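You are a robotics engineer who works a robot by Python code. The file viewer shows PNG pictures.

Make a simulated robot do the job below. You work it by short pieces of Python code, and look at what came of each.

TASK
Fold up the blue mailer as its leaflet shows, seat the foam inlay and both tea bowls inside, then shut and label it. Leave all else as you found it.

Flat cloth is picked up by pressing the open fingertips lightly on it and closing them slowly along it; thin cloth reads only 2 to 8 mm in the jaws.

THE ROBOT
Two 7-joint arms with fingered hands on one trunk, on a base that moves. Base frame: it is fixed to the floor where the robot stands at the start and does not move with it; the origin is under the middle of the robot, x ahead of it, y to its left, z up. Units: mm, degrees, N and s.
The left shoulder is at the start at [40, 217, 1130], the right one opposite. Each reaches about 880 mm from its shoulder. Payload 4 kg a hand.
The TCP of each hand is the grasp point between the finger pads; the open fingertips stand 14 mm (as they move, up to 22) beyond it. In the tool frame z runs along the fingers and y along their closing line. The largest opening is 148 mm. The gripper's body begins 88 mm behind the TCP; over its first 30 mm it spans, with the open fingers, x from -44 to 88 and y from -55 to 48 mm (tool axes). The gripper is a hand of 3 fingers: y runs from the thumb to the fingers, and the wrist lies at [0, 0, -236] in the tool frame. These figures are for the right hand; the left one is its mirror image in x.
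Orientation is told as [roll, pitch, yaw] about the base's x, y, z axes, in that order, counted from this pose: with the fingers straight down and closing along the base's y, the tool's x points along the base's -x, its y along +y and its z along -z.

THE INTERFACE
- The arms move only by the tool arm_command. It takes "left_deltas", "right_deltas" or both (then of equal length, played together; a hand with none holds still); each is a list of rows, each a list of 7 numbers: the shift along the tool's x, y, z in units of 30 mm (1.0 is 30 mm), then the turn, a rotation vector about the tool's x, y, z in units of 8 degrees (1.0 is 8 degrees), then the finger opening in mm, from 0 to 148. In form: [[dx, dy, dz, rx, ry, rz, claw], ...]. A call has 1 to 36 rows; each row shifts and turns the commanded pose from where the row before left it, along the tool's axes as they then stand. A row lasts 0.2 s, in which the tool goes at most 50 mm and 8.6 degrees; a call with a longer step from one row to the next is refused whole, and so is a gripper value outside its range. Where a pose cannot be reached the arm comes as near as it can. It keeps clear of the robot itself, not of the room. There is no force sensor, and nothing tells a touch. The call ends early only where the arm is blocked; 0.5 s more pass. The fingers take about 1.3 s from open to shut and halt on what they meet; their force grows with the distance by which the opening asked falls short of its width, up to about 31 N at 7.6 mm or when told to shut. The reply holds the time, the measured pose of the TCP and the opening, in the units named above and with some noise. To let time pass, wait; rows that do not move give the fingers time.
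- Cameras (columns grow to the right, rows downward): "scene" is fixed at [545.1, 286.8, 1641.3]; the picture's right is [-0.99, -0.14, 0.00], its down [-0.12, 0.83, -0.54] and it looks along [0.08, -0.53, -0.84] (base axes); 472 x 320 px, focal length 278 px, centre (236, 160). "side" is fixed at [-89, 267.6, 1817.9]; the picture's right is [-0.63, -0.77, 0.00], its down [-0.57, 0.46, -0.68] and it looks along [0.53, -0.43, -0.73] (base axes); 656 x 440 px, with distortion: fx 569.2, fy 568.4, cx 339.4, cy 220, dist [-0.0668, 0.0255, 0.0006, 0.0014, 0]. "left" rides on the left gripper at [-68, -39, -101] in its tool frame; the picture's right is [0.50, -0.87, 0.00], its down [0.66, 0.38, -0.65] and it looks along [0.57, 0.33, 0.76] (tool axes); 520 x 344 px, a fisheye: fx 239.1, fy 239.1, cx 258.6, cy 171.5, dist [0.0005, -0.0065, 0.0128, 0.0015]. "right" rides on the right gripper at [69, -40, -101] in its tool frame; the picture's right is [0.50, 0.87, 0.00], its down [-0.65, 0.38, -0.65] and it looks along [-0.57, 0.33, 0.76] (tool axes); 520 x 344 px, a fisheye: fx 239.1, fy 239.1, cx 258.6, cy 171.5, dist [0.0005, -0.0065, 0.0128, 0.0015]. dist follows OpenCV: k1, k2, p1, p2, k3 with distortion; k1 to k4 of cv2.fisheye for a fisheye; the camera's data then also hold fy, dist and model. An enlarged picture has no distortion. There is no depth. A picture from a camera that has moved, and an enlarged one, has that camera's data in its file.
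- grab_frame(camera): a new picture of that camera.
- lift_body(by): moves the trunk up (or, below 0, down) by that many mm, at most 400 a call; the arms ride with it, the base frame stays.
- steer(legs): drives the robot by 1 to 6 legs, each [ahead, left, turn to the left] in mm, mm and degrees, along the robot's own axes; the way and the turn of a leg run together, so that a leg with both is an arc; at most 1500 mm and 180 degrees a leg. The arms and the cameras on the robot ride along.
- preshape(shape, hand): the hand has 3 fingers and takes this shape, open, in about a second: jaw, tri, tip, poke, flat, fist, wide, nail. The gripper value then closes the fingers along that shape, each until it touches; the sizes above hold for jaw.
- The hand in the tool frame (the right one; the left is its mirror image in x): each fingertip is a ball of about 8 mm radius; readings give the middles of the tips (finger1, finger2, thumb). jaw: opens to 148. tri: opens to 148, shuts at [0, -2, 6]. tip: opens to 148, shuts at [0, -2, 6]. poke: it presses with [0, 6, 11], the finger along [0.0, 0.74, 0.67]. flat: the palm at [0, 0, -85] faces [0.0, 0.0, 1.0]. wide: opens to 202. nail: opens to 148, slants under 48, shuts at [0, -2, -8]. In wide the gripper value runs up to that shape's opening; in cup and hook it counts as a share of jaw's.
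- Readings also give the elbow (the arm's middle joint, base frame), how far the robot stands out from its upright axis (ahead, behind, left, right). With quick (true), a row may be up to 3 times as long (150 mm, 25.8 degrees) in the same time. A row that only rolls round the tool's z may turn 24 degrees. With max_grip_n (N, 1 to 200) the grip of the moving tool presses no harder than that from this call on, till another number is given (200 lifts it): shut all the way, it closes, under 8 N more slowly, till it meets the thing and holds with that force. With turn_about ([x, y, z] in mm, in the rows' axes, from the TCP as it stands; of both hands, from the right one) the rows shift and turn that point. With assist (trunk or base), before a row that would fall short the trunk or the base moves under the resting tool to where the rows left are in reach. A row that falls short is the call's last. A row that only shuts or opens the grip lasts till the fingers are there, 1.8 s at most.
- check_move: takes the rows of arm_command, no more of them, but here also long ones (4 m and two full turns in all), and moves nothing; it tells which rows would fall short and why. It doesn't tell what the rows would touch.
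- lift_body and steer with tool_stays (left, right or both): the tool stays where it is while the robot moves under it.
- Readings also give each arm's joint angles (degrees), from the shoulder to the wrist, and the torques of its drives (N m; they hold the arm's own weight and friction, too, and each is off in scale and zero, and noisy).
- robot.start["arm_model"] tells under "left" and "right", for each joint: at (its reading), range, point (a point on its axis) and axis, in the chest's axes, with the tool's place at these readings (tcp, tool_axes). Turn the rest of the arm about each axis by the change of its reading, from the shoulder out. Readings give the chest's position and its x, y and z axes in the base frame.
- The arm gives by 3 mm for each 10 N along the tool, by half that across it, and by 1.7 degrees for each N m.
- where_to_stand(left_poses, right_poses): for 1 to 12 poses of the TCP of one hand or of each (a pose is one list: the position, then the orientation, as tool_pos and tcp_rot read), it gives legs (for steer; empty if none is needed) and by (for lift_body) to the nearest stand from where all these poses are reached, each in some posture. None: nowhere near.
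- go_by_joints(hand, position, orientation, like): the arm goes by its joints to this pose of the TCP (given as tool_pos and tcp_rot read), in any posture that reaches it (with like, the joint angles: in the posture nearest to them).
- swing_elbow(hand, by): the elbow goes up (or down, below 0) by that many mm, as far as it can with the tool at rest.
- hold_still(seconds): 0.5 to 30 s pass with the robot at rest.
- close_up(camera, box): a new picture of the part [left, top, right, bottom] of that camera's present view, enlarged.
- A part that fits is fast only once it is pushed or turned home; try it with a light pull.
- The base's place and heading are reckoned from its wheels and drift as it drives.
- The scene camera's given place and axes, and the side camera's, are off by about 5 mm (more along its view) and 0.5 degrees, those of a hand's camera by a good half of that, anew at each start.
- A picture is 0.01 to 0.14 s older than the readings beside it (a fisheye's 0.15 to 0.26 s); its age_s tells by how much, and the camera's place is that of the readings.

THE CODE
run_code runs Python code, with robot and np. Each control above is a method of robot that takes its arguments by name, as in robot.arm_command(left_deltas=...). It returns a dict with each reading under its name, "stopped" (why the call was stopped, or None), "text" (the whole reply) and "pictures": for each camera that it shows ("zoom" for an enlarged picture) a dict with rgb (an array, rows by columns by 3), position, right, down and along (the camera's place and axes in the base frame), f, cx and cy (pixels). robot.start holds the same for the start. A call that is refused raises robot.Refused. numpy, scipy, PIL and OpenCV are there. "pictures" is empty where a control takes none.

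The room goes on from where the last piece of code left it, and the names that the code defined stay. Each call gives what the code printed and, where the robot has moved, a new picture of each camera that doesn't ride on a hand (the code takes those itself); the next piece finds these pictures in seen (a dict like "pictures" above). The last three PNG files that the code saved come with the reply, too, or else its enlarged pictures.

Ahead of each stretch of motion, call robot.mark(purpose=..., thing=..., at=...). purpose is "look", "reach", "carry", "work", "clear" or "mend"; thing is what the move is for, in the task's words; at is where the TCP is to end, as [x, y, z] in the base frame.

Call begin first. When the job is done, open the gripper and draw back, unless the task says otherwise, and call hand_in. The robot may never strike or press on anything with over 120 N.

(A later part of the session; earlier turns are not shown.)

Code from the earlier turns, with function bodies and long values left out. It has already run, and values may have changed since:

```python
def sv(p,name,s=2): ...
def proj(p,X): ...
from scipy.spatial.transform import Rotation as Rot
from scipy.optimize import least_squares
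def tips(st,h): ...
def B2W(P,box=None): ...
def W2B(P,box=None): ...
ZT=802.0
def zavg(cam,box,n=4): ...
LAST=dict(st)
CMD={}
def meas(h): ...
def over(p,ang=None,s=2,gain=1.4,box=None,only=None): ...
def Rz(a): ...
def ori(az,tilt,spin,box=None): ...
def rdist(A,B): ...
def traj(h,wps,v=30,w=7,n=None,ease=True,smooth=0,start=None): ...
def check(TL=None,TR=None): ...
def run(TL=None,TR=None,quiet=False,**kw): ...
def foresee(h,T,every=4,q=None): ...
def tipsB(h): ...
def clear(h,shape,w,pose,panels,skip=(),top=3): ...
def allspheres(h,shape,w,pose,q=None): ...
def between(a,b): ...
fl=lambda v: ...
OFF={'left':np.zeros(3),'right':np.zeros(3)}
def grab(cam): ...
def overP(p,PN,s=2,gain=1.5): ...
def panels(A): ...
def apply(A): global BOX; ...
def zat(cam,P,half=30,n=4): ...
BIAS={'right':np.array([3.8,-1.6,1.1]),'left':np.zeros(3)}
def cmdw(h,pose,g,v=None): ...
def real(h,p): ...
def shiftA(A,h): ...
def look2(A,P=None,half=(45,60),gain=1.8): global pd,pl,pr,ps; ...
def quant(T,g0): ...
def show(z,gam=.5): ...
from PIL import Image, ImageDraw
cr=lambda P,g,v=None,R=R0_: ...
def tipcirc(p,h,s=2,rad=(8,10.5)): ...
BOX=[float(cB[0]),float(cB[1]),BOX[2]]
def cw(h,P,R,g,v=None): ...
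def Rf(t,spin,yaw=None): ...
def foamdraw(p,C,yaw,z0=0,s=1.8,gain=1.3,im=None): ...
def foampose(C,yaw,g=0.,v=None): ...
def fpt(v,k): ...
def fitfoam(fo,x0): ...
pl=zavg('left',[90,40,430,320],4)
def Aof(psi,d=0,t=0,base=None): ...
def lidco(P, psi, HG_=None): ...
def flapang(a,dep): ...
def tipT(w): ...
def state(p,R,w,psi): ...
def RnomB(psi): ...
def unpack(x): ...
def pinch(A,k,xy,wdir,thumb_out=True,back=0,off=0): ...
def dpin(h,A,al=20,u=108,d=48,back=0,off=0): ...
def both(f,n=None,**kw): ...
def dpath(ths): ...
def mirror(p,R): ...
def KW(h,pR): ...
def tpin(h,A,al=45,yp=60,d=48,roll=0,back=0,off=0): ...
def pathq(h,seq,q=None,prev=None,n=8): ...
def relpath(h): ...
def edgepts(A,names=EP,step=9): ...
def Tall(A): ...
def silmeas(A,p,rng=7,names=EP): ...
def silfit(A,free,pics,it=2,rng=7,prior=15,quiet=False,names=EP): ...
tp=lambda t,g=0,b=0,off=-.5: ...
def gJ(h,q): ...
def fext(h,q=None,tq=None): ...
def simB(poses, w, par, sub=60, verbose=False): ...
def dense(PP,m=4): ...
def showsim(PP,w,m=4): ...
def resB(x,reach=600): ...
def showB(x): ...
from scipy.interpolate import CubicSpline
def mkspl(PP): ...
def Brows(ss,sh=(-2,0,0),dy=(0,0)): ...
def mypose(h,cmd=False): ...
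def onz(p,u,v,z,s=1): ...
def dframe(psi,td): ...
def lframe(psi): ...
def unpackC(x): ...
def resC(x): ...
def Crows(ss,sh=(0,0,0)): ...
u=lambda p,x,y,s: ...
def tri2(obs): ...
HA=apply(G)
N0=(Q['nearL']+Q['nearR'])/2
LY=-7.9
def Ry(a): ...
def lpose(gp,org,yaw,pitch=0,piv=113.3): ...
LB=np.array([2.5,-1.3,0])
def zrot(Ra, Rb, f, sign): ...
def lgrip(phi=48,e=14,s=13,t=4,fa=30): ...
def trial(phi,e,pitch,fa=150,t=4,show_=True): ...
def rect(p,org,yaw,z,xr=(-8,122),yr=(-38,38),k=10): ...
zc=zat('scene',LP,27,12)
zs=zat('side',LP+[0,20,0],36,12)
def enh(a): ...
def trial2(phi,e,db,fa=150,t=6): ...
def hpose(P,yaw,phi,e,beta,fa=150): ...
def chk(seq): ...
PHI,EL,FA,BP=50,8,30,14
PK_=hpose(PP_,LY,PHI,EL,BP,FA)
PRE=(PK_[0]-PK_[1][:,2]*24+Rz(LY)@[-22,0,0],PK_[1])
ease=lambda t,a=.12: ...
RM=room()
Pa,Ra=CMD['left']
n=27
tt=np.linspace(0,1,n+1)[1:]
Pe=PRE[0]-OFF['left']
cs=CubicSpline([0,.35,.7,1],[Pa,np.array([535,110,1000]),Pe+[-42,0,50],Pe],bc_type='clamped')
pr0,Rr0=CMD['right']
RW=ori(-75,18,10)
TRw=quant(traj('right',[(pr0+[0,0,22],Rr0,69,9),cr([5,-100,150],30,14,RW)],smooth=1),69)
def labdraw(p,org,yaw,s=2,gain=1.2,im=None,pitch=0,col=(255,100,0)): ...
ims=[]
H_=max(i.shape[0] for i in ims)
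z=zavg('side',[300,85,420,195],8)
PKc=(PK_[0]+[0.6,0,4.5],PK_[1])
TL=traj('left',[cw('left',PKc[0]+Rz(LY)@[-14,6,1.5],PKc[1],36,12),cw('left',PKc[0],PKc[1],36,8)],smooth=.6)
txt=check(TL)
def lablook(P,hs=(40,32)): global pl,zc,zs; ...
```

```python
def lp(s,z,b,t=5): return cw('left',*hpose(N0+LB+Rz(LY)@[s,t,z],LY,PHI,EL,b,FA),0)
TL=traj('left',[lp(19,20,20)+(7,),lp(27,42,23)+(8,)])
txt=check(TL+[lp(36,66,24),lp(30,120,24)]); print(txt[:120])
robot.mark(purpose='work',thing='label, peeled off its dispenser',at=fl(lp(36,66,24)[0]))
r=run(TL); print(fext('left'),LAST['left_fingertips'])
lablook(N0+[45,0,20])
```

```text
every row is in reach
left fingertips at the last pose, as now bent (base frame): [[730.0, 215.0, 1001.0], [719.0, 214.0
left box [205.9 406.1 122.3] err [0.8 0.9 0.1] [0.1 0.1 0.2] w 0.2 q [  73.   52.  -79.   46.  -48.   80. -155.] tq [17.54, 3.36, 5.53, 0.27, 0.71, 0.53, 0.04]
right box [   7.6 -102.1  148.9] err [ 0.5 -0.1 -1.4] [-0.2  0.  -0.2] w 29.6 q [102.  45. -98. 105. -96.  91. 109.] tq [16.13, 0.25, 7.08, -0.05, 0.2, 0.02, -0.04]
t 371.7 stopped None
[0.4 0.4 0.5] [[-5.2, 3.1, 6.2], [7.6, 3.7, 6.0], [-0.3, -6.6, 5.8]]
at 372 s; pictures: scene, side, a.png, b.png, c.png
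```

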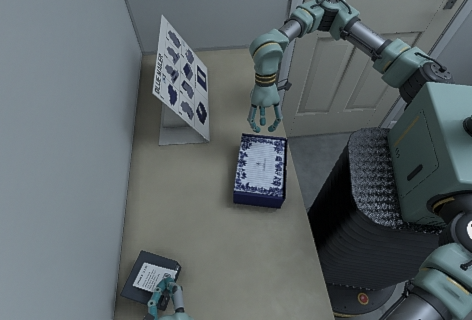

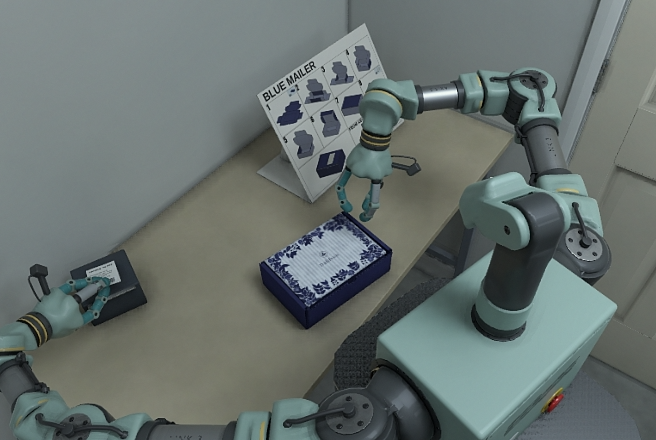

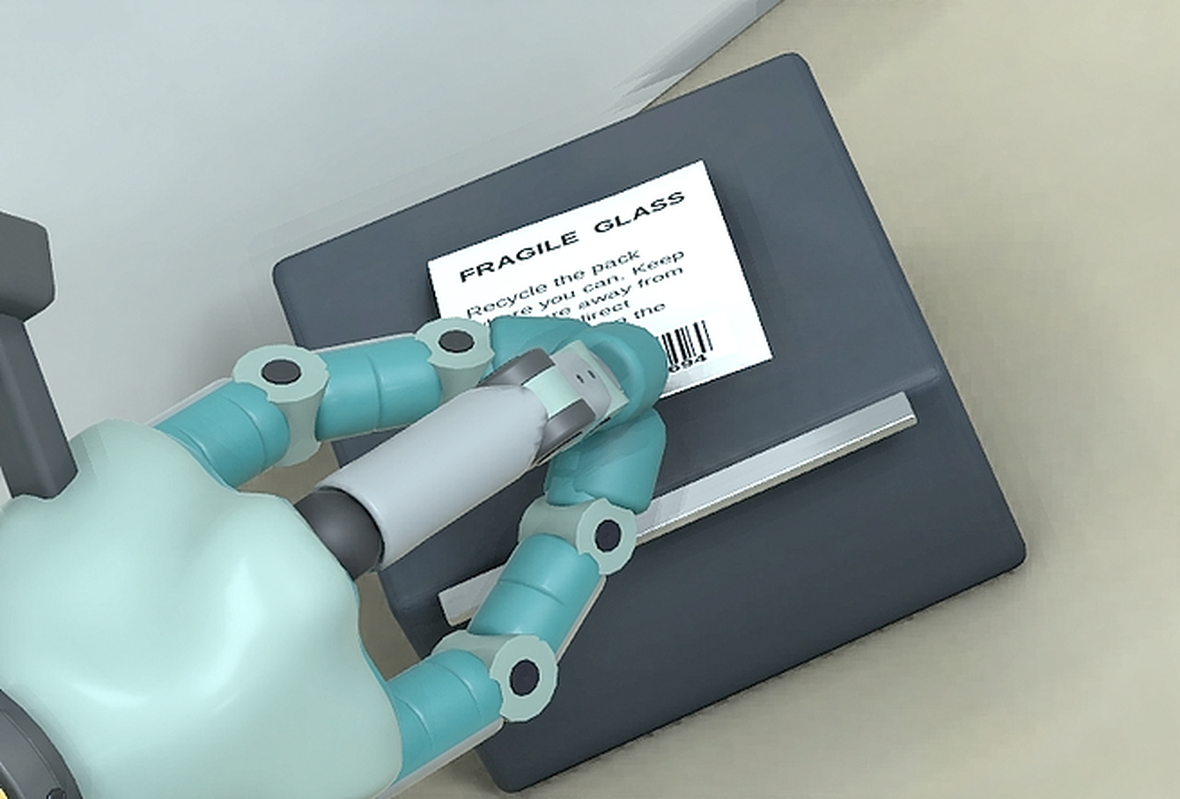

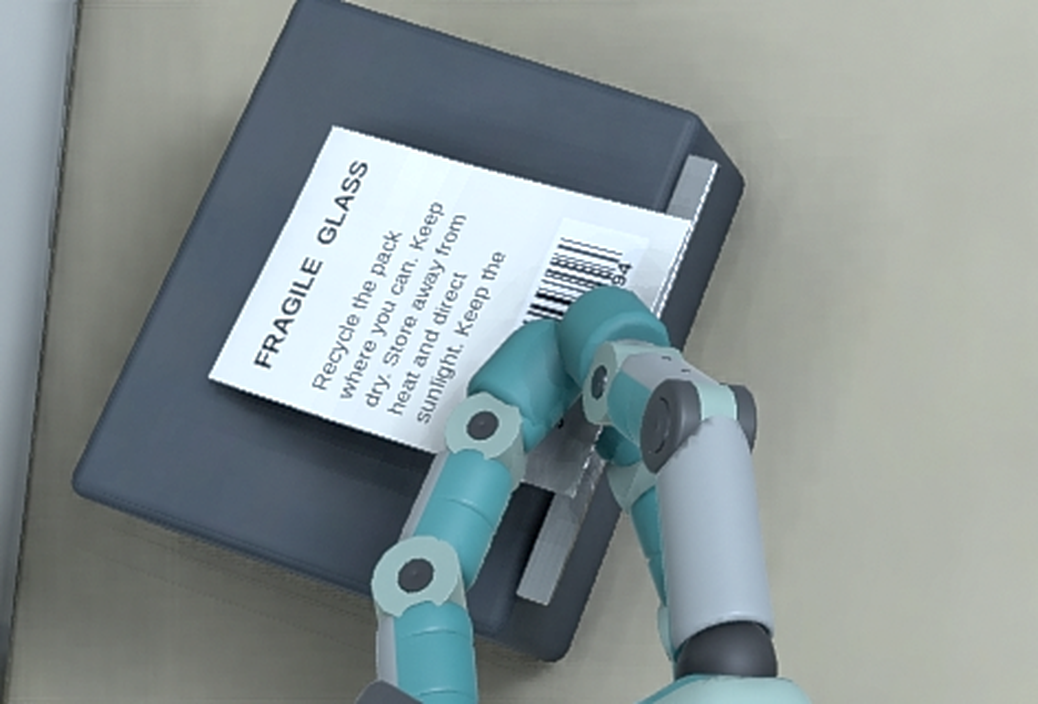

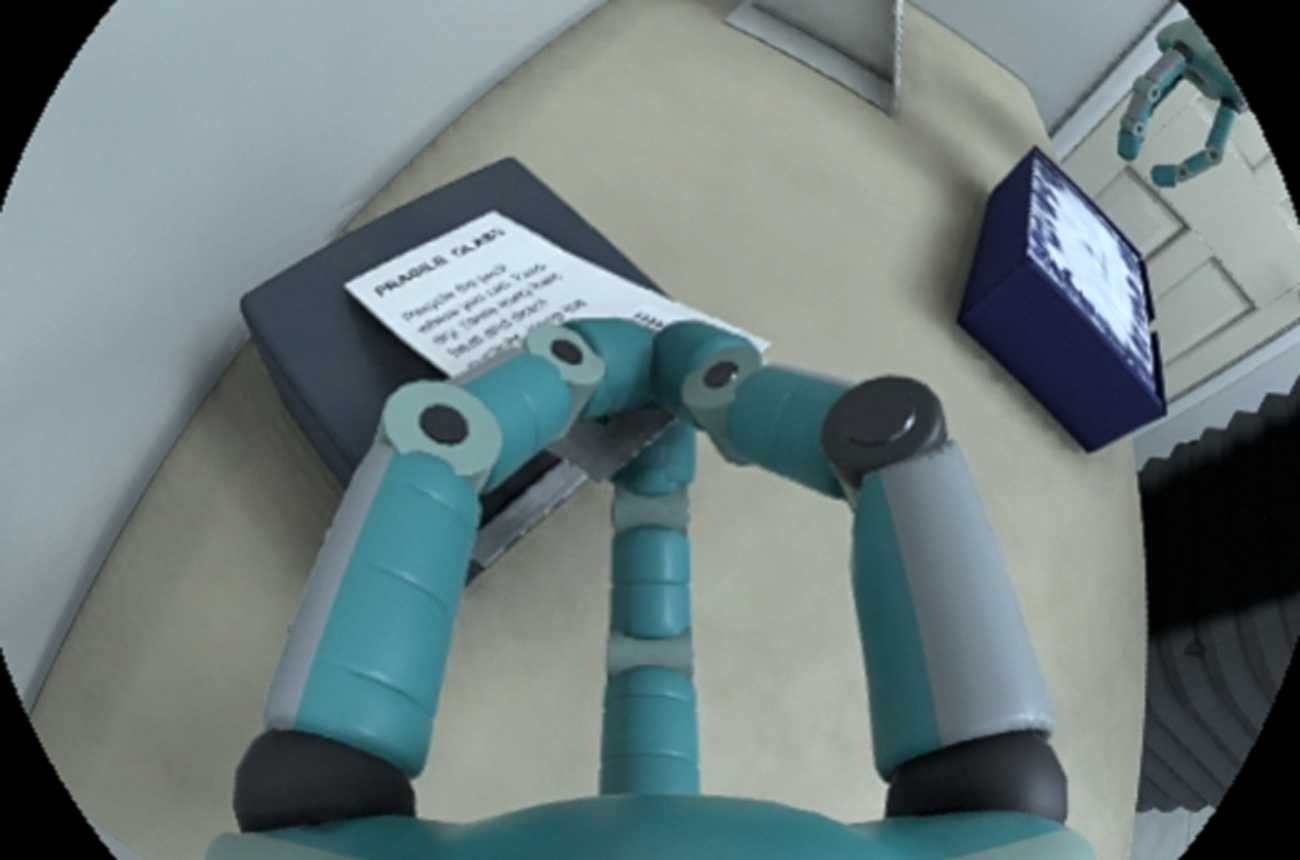

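```python
for k,(a,b) in {'farR':((703,160),(332,126)),'farL':((428,262),(208,378)),'nearR':((773,358),(691,218))}.items():
    X,e=tri2([u(zs,*a,1.8),u(zc,*b,2.2)]); print(k,(X-N0)@Rz(LY),round(e,1))
def lb(X,Y,z,b,yaw=0,roll=0):
    p,R=hpose([0,0,0],0,PHI,EL,b,FA); M=Rz(BOX[2]+yaw)@Rot.from_euler('x',roll,degrees=True).as_matrix(); return cmdw('left',(B2W([X,Y,z])+M@p,M@R),0)
wp=[lp(26,85,26)+(14,),lp(0,135,32,-40)+(28,),lb(60,190,215,40,-3)+(38,),lb(-5,30,205,45)+(34,),lb(-12,-15.5,190,45)+(18,)]
TL=traj('left',wp,smooth=1.3); print(len(TL)); txt=check(TL); print(txt[:150])
R_=allspheres('right','jaw',30,meas('right'),np.array(LAST['right_joint angles'])); print(min(between(allspheres('left','jaw',0,t[:2]),R_) for t in TL))
```

```text
farR [117.2 -31.    0.6] 0.0
farL [118.6  28.7   2.7] 0.1
nearR [ 14.1 -29.5  46.1] 0.5
21
every row is in reach
left fingertips at the last pose, as now bent (base frame): [[518.0, -206.0, 993.0], [506.0, -209.0, 988.0], [513.0, -214.0, 999
(62.4, 'Tt', 'Am')
at 372 s; pictures: scene, side
```

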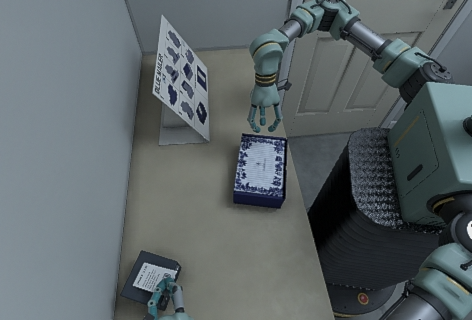

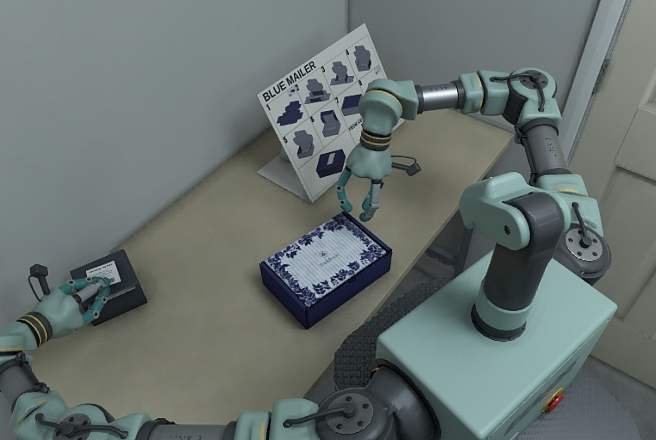

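```python
robot.mark(purpose='carry',thing='label',at=fl(lb(-40,-15.5,110,45)[0]))
r=run(TL); print(LAST['left_fingertips'])
lablook(B2W([20,-20,130]),(50,40)); pr=grab('right'); sv(np.vstack([over(pl,False,2,1.2),over(pr,False,2,1.2)]),'c.png',1)
```

```text
left box [-11.4 -12.7 195.1] err [-0.6 -0.   0.2] [-0.3  0.  -0.2] w 0.2 q [  93.   32.  -93.  130. -146.   51.   21.] tq [15.65, 0.15, 6.8, -0.1, -0.35, -0.36, -0.06]
right box [   7.8 -104.   148.9] err [ 0.7 -2.  -1.4] [-0.1 -0.2 -0.1] w 29.6 q [102.  45. -98. 105. -96.  91. 109.] tq [16.33, -0.37, 6.8, -0.52, 0.2, 0.1, 0.04]
t 376.9 stopped None
[[-5.2, 3.1, 6.2], [7.6, 3.7, 6.0], [-0.3, -6.6, 5.8]]
at 377 s; pictures: scene, side, a.png, b.png, c.png
```

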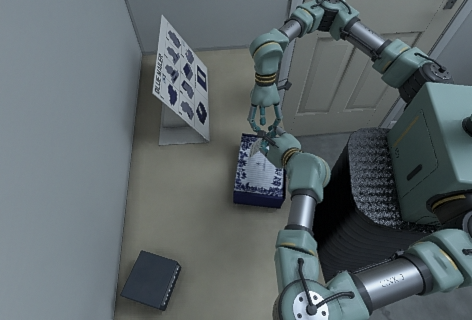

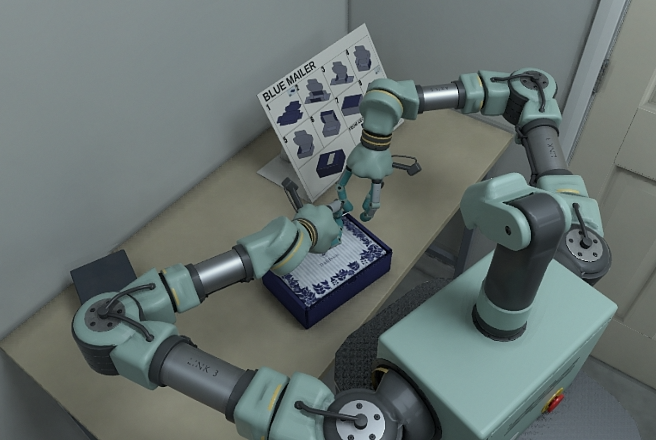

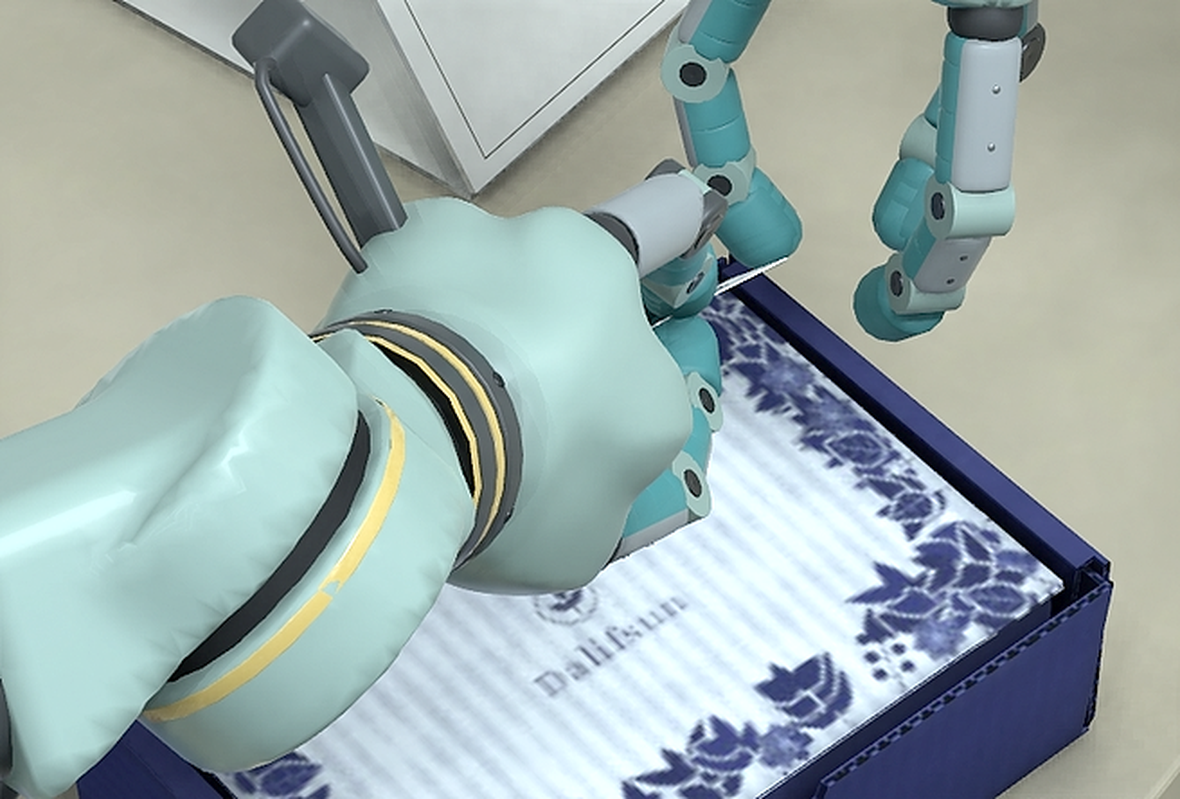

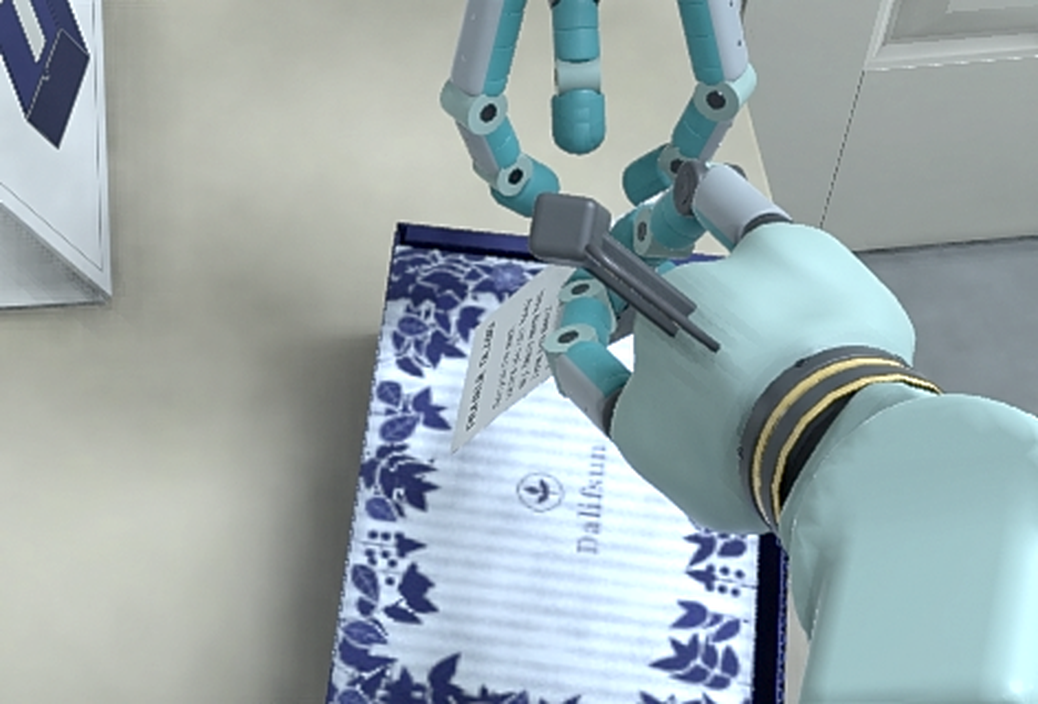

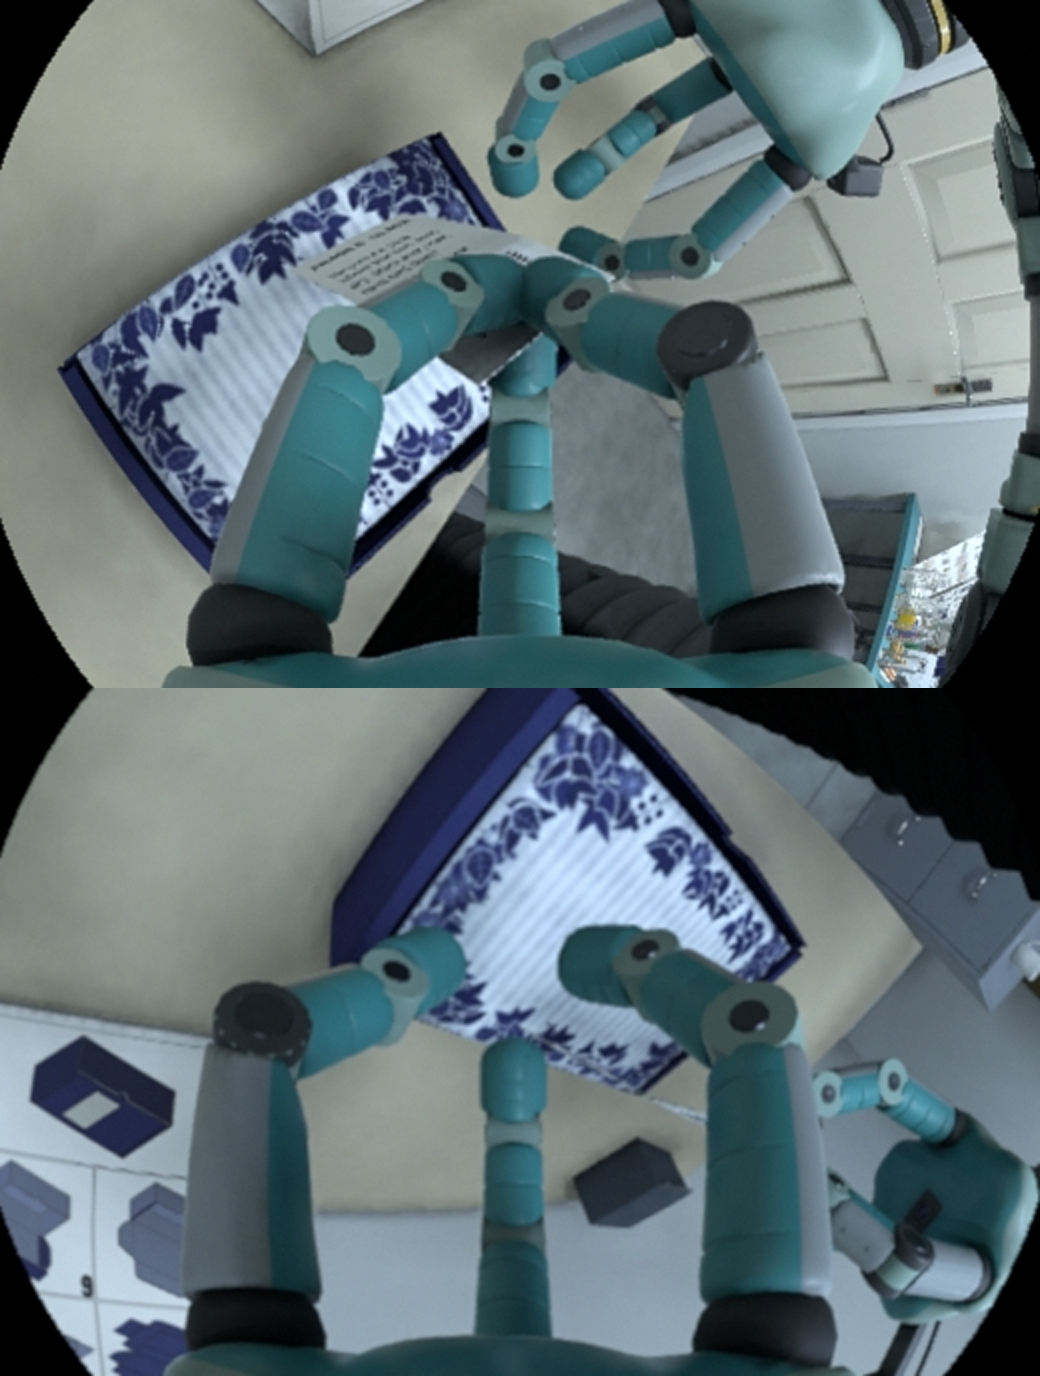

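```python
ps=zat('scene',B2W([0,0,70]),45,6); pd=zat('side',B2W([0,0,70]),60,6)
HB=silfit(Aof(0,88,86,HA),['x','y','yaw','front'],[ps,pd],it=3,rng=6,names=['front','sL','sR','aL','aR']); HB=apply(HB)
zl=zavg('left',[120,75,330,215],6); zc=zat('scene',B2W([25,-20,150]),20,8); zr=zavg('right',[290,170,440,270],6)
sv(overP(zl,{k:v for k,v in panels(shiftA(HB,'left')).items() if k in('lid','aL','aR','front')},2.6,1.3),'a.png',1); sv(over(zc,False,2.8,1.5),'b.png',1); sv(over(zr,False,2,1.5),'c.png',1)
```

```text
{'x': -0.3, 'y': -0.4, 'yaw': 0.0, 'front': 84.8} n [24, 70] med 0.11
BOX [ 521.6 -193.     1.3]
at 377 s; pictures: a.png, b.png, c.png
```

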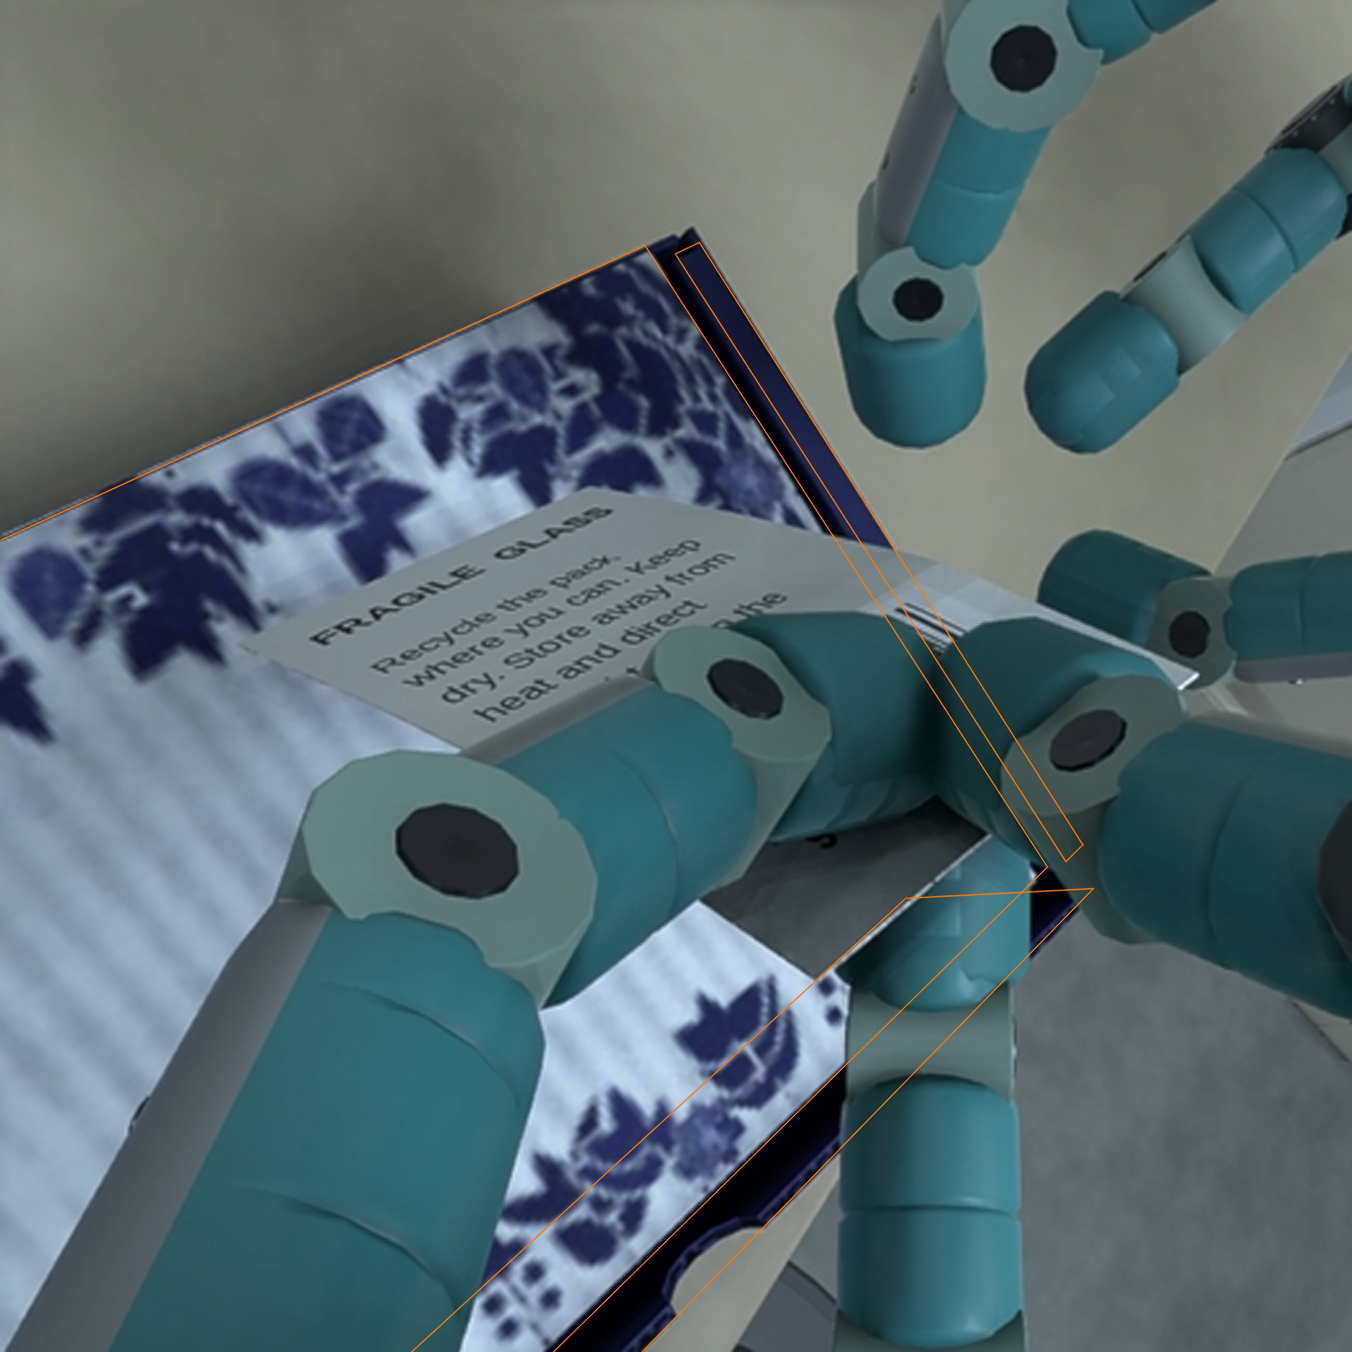

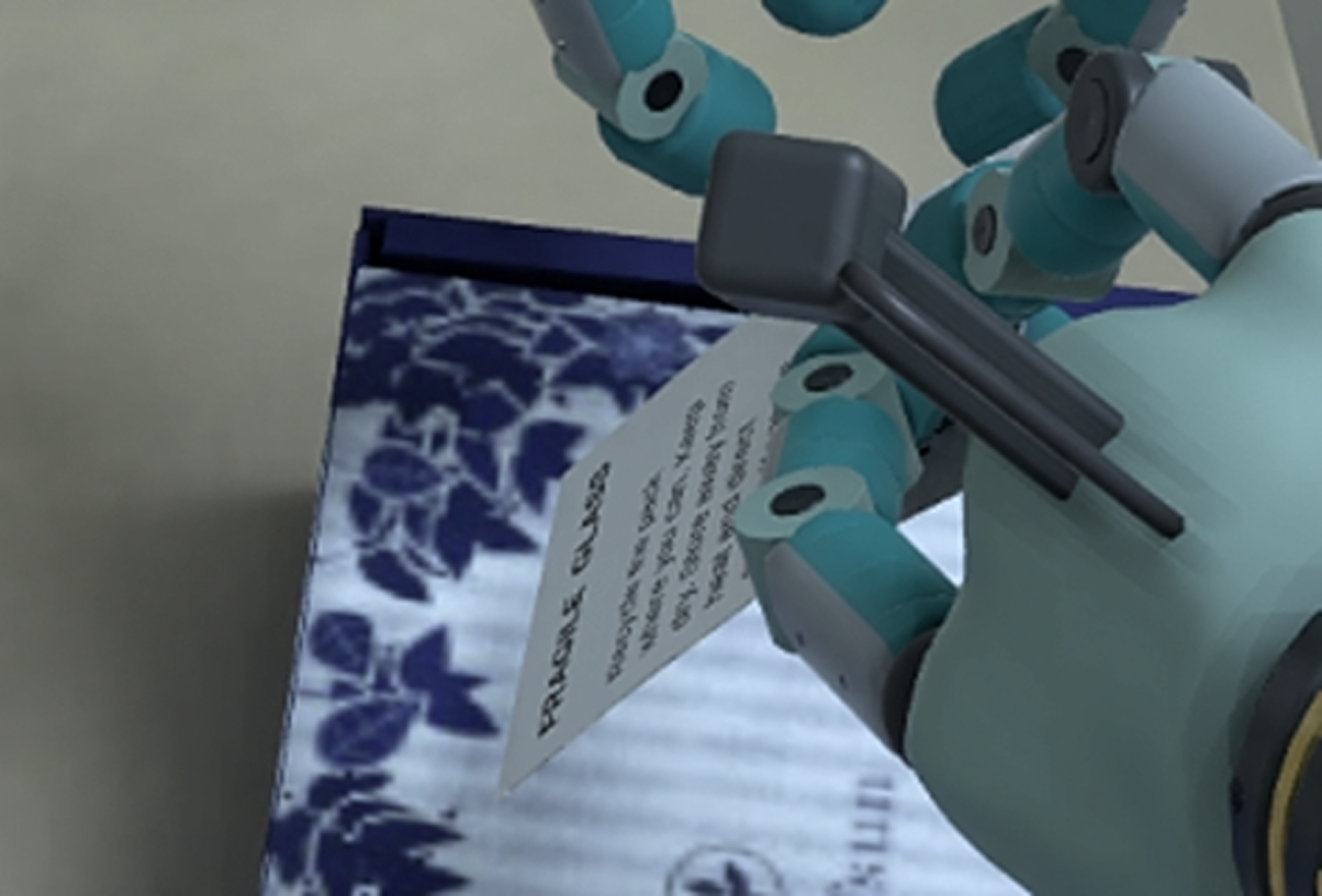

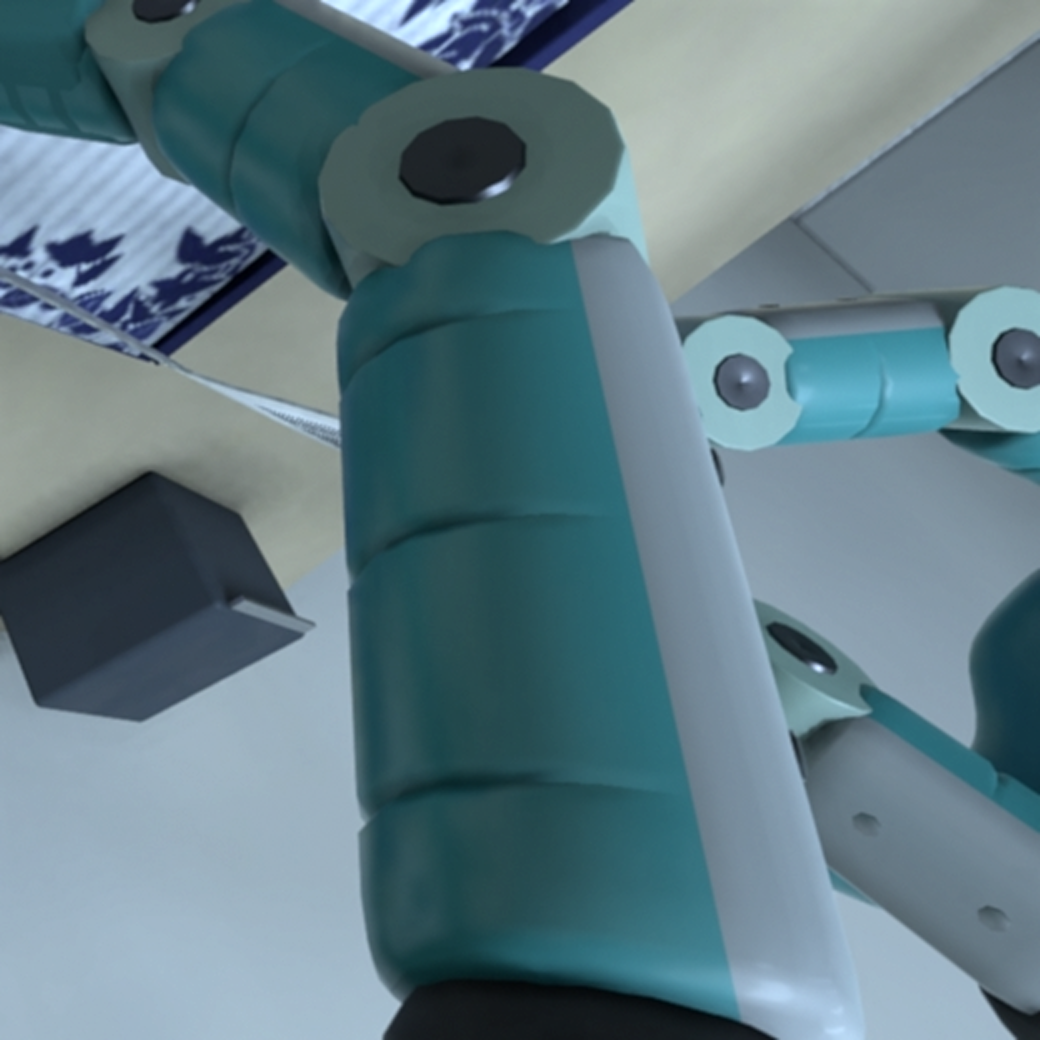

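```python
def unb(p,h): return dict(p,position=p['position']-Rz(BOX[2])@BIAS[h])
zl_=unb(zl,'left')
for k,o in {'farL':[u(zl_,241,645,2.6),u(zc,498,797,2.8)],'farR':[u(zl_,590,485,2.6),u(zc,563,478,2.8)],'nearR':[u(zl_,1197,676,2.6),u(zs,789,257,1.8)]}.items():
    X,e=tri2(o); print(k,W2B(X),round(e,1))
def strip(x,s,t):
    ss=np.linspace(0,113.3,58); a=np.radians(x[5]+x[6]*np.clip(1-(1-np.clip((ss-18)/95,0,1))**3,0,1)); X=np.r_[0,np.cumsum(np.cos(a[:-1]))]*ss[1]; Z=-np.r_[0,np.cumsum(np.sin(a[:-1]))]*ss[1]
    P=np.array([np.interp(s,ss,X),t,np.interp(s,ss,Z)]); return x[:3]+Rz(x[3])@Rot.from_euler('x',x[4],degrees=True).as_matrix()@P
OB=[((113.3,30),u(zl_,241,645,2.6)),((113.3,30),u(zc,498,797,2.8)),((113.3,-30),u(zl_,590,485,2.6)),((113.3,-30),u(zc,563,478,2.8)),((0,-30),u(zl_,1197,676,2.6)),((0,-30),u(zs,789,257,1.8)),((0,30),u(zl_,817,978,2.6))]
def rs_(x):
    r=[]
    for st,(p,a,b) in OB:
        X=B2W(strip(x,*st)); r+=list((proj(p,X)[0]-[a,b])/p['f']*np.linalg.norm(X-p['position']))
    return r
s_=least_squares(rs_,[-20,-20,198,0,0,45,10]); LX=s_.x; print(LX,np.round(s_.fun,1))
for st in((0,30),(0,-30),(13,5),(113.3,30),(113.3,-30)): print(st,strip(LX,*st))
print(tipsB('left')-BIAS['left'])
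```

```text
farL [ 43.8   7.8 103.2] 0.2
farR [ 40.1 -53.   98.7] 0.5
nearR [-22.2 -49.8 196.9] 0.7
[-20.  -20.  197.2  -3.9   1.5  56.9   0. ] [-0.4  0.4 -0.3  0.2  0.1  0.3 -0.  -1.   0.2 -0.6 -0.2  0.9  0.3 -0.2]
(0, 30) [-18.  10. 198.]
(0, -30) [-22.1 -49.9 196.4]
(13, 5) [-12.6 -15.2 186.4]
(113.3, 30) [ 43.9   8.1 103. ]
(113.3, -30) [ 39.8 -51.7 101.5]
[[ -6.  -12.7 190.2]
 [-17.9 -15.1 186.3]
 [-11.5 -19.4 196.7]]
at 377 s; pictures: none, as the robot has not moved
```

```python
from scipy.optimize import minimize
def elast(h,a0=47,c=72,n=20,L=100.3,x0=None):
    ds=L/n; f=lambda a: (np.diff(np.r_[np.radians(a0),a])**2*np.r_[2,np.ones(n-1)]).sum()/(2*ds)*c**3*1e-4+((h-np.cumsum(np.sin(a))*ds+np.sin(a)*ds/2).sum()*ds)*1e-4
    s=minimize(f,np.full(n,np.arcsin(min(h/L,.8))) if x0 is None else x0,constraints={'type':'ineq','fun':lambda a:h-np.cumsum(np.sin(a))*ds},method='SLSQP',options=dict(maxiter=400,ftol=1e-10)); a=s.x
    return np.cos(a).sum()*ds,np.sin(a).sum()*ds,np.degrees(a)
print('free',elast(200)[:2],'seen',42+12.6,186.4-101.5)
EH=[]
for h in(84,80,72,62,52,42,34,28): X,Z,a=elast(h); EH.append((h,X)); print(h,round(X,1),round(np.sqrt(100.3**2-h*h),1),a[[0,5,10,15,19]].round())
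pin=strip(LX,13,5); cm=W2B(real('left',CMD['left'][0])); print(pin,cm,W2B(meas('left')[0])-BIAS['left'])
```

```text
free (np.float64(53.96386171822605), np.float64(84.28488586604625)) seen 54.6 84.9
84 54.4 54.8 [48. 55. 59. 60. 60.]
80 60.4 60.5 [48. 53. 54. 54. 54.]
72 69.8 69.8 [47. 48. 46. 44. 43.]
62 78.3 78.8 [47. 43. 37. 33. 31.]
52 84.5 85.8 [46. 38. 30. 23. 21.]
42 89.0 91.1 [46. 34. 22. 14. 11.]
34 91.5 94.4 [45. 30. 17.  7.  4.]
28 92.9 96.3 [45. 27. 12.  2. -0.]
[-12.6 -15.2 186.4] [-12.3 -10.7 194.6] [-13.3 -11.  194.6]
at 377 s; pictures: none, as the robot has not moved
```

```python
def lab(X,h,Y=-15.4,b=45): return lb(X+.6,Y-.3,75.6+h+3.6,b,3.6,-1.5)
TL=traj('left',[lab(2.4,93)+(7,)])
full=TL+[lab(56.6-X,h) for h,X in EH]; txt=check(full); print(txt[:140]); assert txt.startswith('every')
robot.mark(purpose='carry',thing='label',at=fl(full[-1][0]))
r=run(TL)
def lidlook(gain=1.3):
    global zl,zc,zs,pr
    zl=zavg('left',[120,75,330,215],5); zc=zat('scene',B2W([5,-20,100]),24,6); zs=zat('side',B2W([5,-20,90]),40,6); pr=grab('right')
    o=B2W([-56.65,-20.5,75.6])
    labdraw(unb(zl,'left'),o,BOX[2],2,gain).save('a.png'); a=np.array(labdraw(zc,o,BOX[2],2,gain)); b=np.array(labdraw(zs,o,BOX[2],944/656,gain))
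    sv(np.vstack([a[:,:944],np.pad(b,((0,0),(0,max(0,944-b.shape[1])),(0,0)))[:,:944]]),'b.png',1); labdraw(unb(pr,'right'),o,BOX[2],2.5,gain).save('c.png')
lidlook()
```

```text
left hand would fall short: row 14 (row 14: joint 5 at its end (1 is at the shoulder); short by 5.0 mm and 0.0 degrees; another posture of t
Traceback (most recent call last):
  File "code268", line 3, in <module>
    full=TL+[lab(56.6-X,h) for h,X in EH]; txt=check(full); print(txt[:140]); assert txt.startswith('every')
                                                                                     ~~~~~~~~~~~~~~^^^^^^^^^
AssertionError
at 377 s; pictures: scene, side
```

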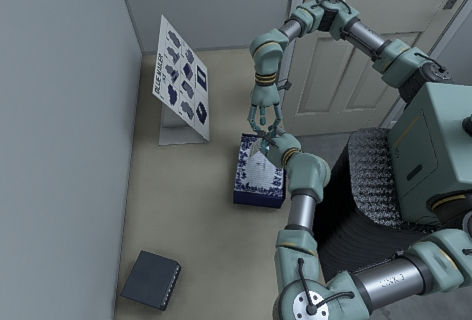

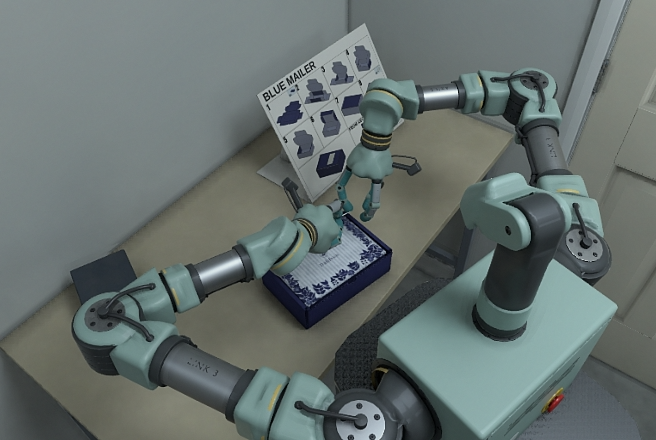

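```python
for b1 in(50,54,58):
    HS=(84,80,72,62,52,42,34,29); bs=np.linspace(45,b1,len(HS)); EH=[(h,elast(h,b+2)[0],b) for h,b in zip(HS,bs)]
    full=[lab(2.4,93)]+[lab(56.6-X,h,b=b) for h,X,b in EH]; Xe=56.6-EH[-1][1]
    full+=[lab(Xe-8,36,b=b1),lab(Xe-24,40,-10,b=b1+3),lab(Xe-22,40,30,b=b1+10),lab(-30,20,66,b=b1+15),lab(-30,8,66,b=b1+15)]
    print(b1,round(Xe,1),check(full).split('\n')[0][:130],foresee('left',full[:9],0).round())
```

```text
50 -35.3 every row is in reach [  78.   31.  -94.  132. -162.   56.   26.]
54 -34.7 every row is in reach [  80.   32.  -95.  130. -156.   52.   27.]
58 -34.0 every row is in reach [  81.   32.  -95.  128. -149.   49.   27.]
at 377 s; pictures: scene, side
```

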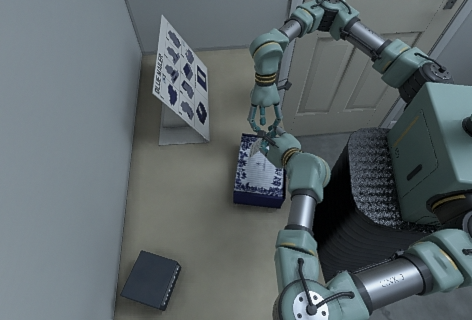

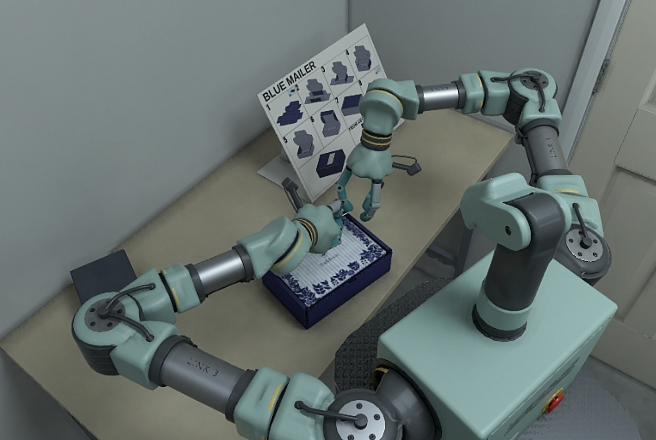

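```python
b1=52; bs=np.linspace(45,b1,len(HS)); EH=[(h,elast(h,b+2)[0],b) for h,b in zip(HS,bs)]
TL=traj('left',[lab(2.4,93)+(7,)])
robot.mark(purpose='carry',thing='label',at=fl(lab(56.6-EH[-1][1],29,b=b1)[0]))
r=run(TL)
def lidlook(gain=1.3):
    global zl,zc,zs,pr
    zl=zavg('left',[120,75,330,215],5); zc=zat('scene',B2W([5,-20,100]),24,6); zs=zat('side',B2W([5,-20,90]),40,6); pr=grab('right')
    o=B2W([-56.65,-20.5,75.6])
    labdraw(unb(zl,'left'),o,BOX[2],2,gain).save('a.png'); a=np.array(labdraw(zc,o,BOX[2],2,gain)); b=np.array(labdraw(zs,o,BOX[2],1.5,gain)); W_=max(a.shape[1],b.shape[1])
    sv(np.vstack([np.pad(i,((0,0),(0,W_-i.shape[1]),(0,0))) for i in(a,b)]),'b.png',1); labdraw(unb(pr,'right'),o,BOX[2],2.5,gain).save('c.png')
lidlook()
```

```text
left box [  3.9 -13.  177.7] err [ 0.  -0.2  0.8] [ 0.1  0.3 -0.4] w 0.2 q [  88.   32.  -93.  129. -153.   54.   24.] tq [16.15, -0.52, 7.27, -0.41, -0.37, -0.21, 0.0]
right box [   8.  -103.5  148.9] err [ 0.7 -1.9 -1.4] [-0.1 -0.2 -0.1] w 29.6 q [102.  45. -98. 105. -96.  91. 109.] tq [16.53, -0.53, 6.95, -0.2, 0.15, 0.01, -0.04]
t 378.2 stopped None
at 378 s; pictures: scene, side, a.png, b.png, c.png
```

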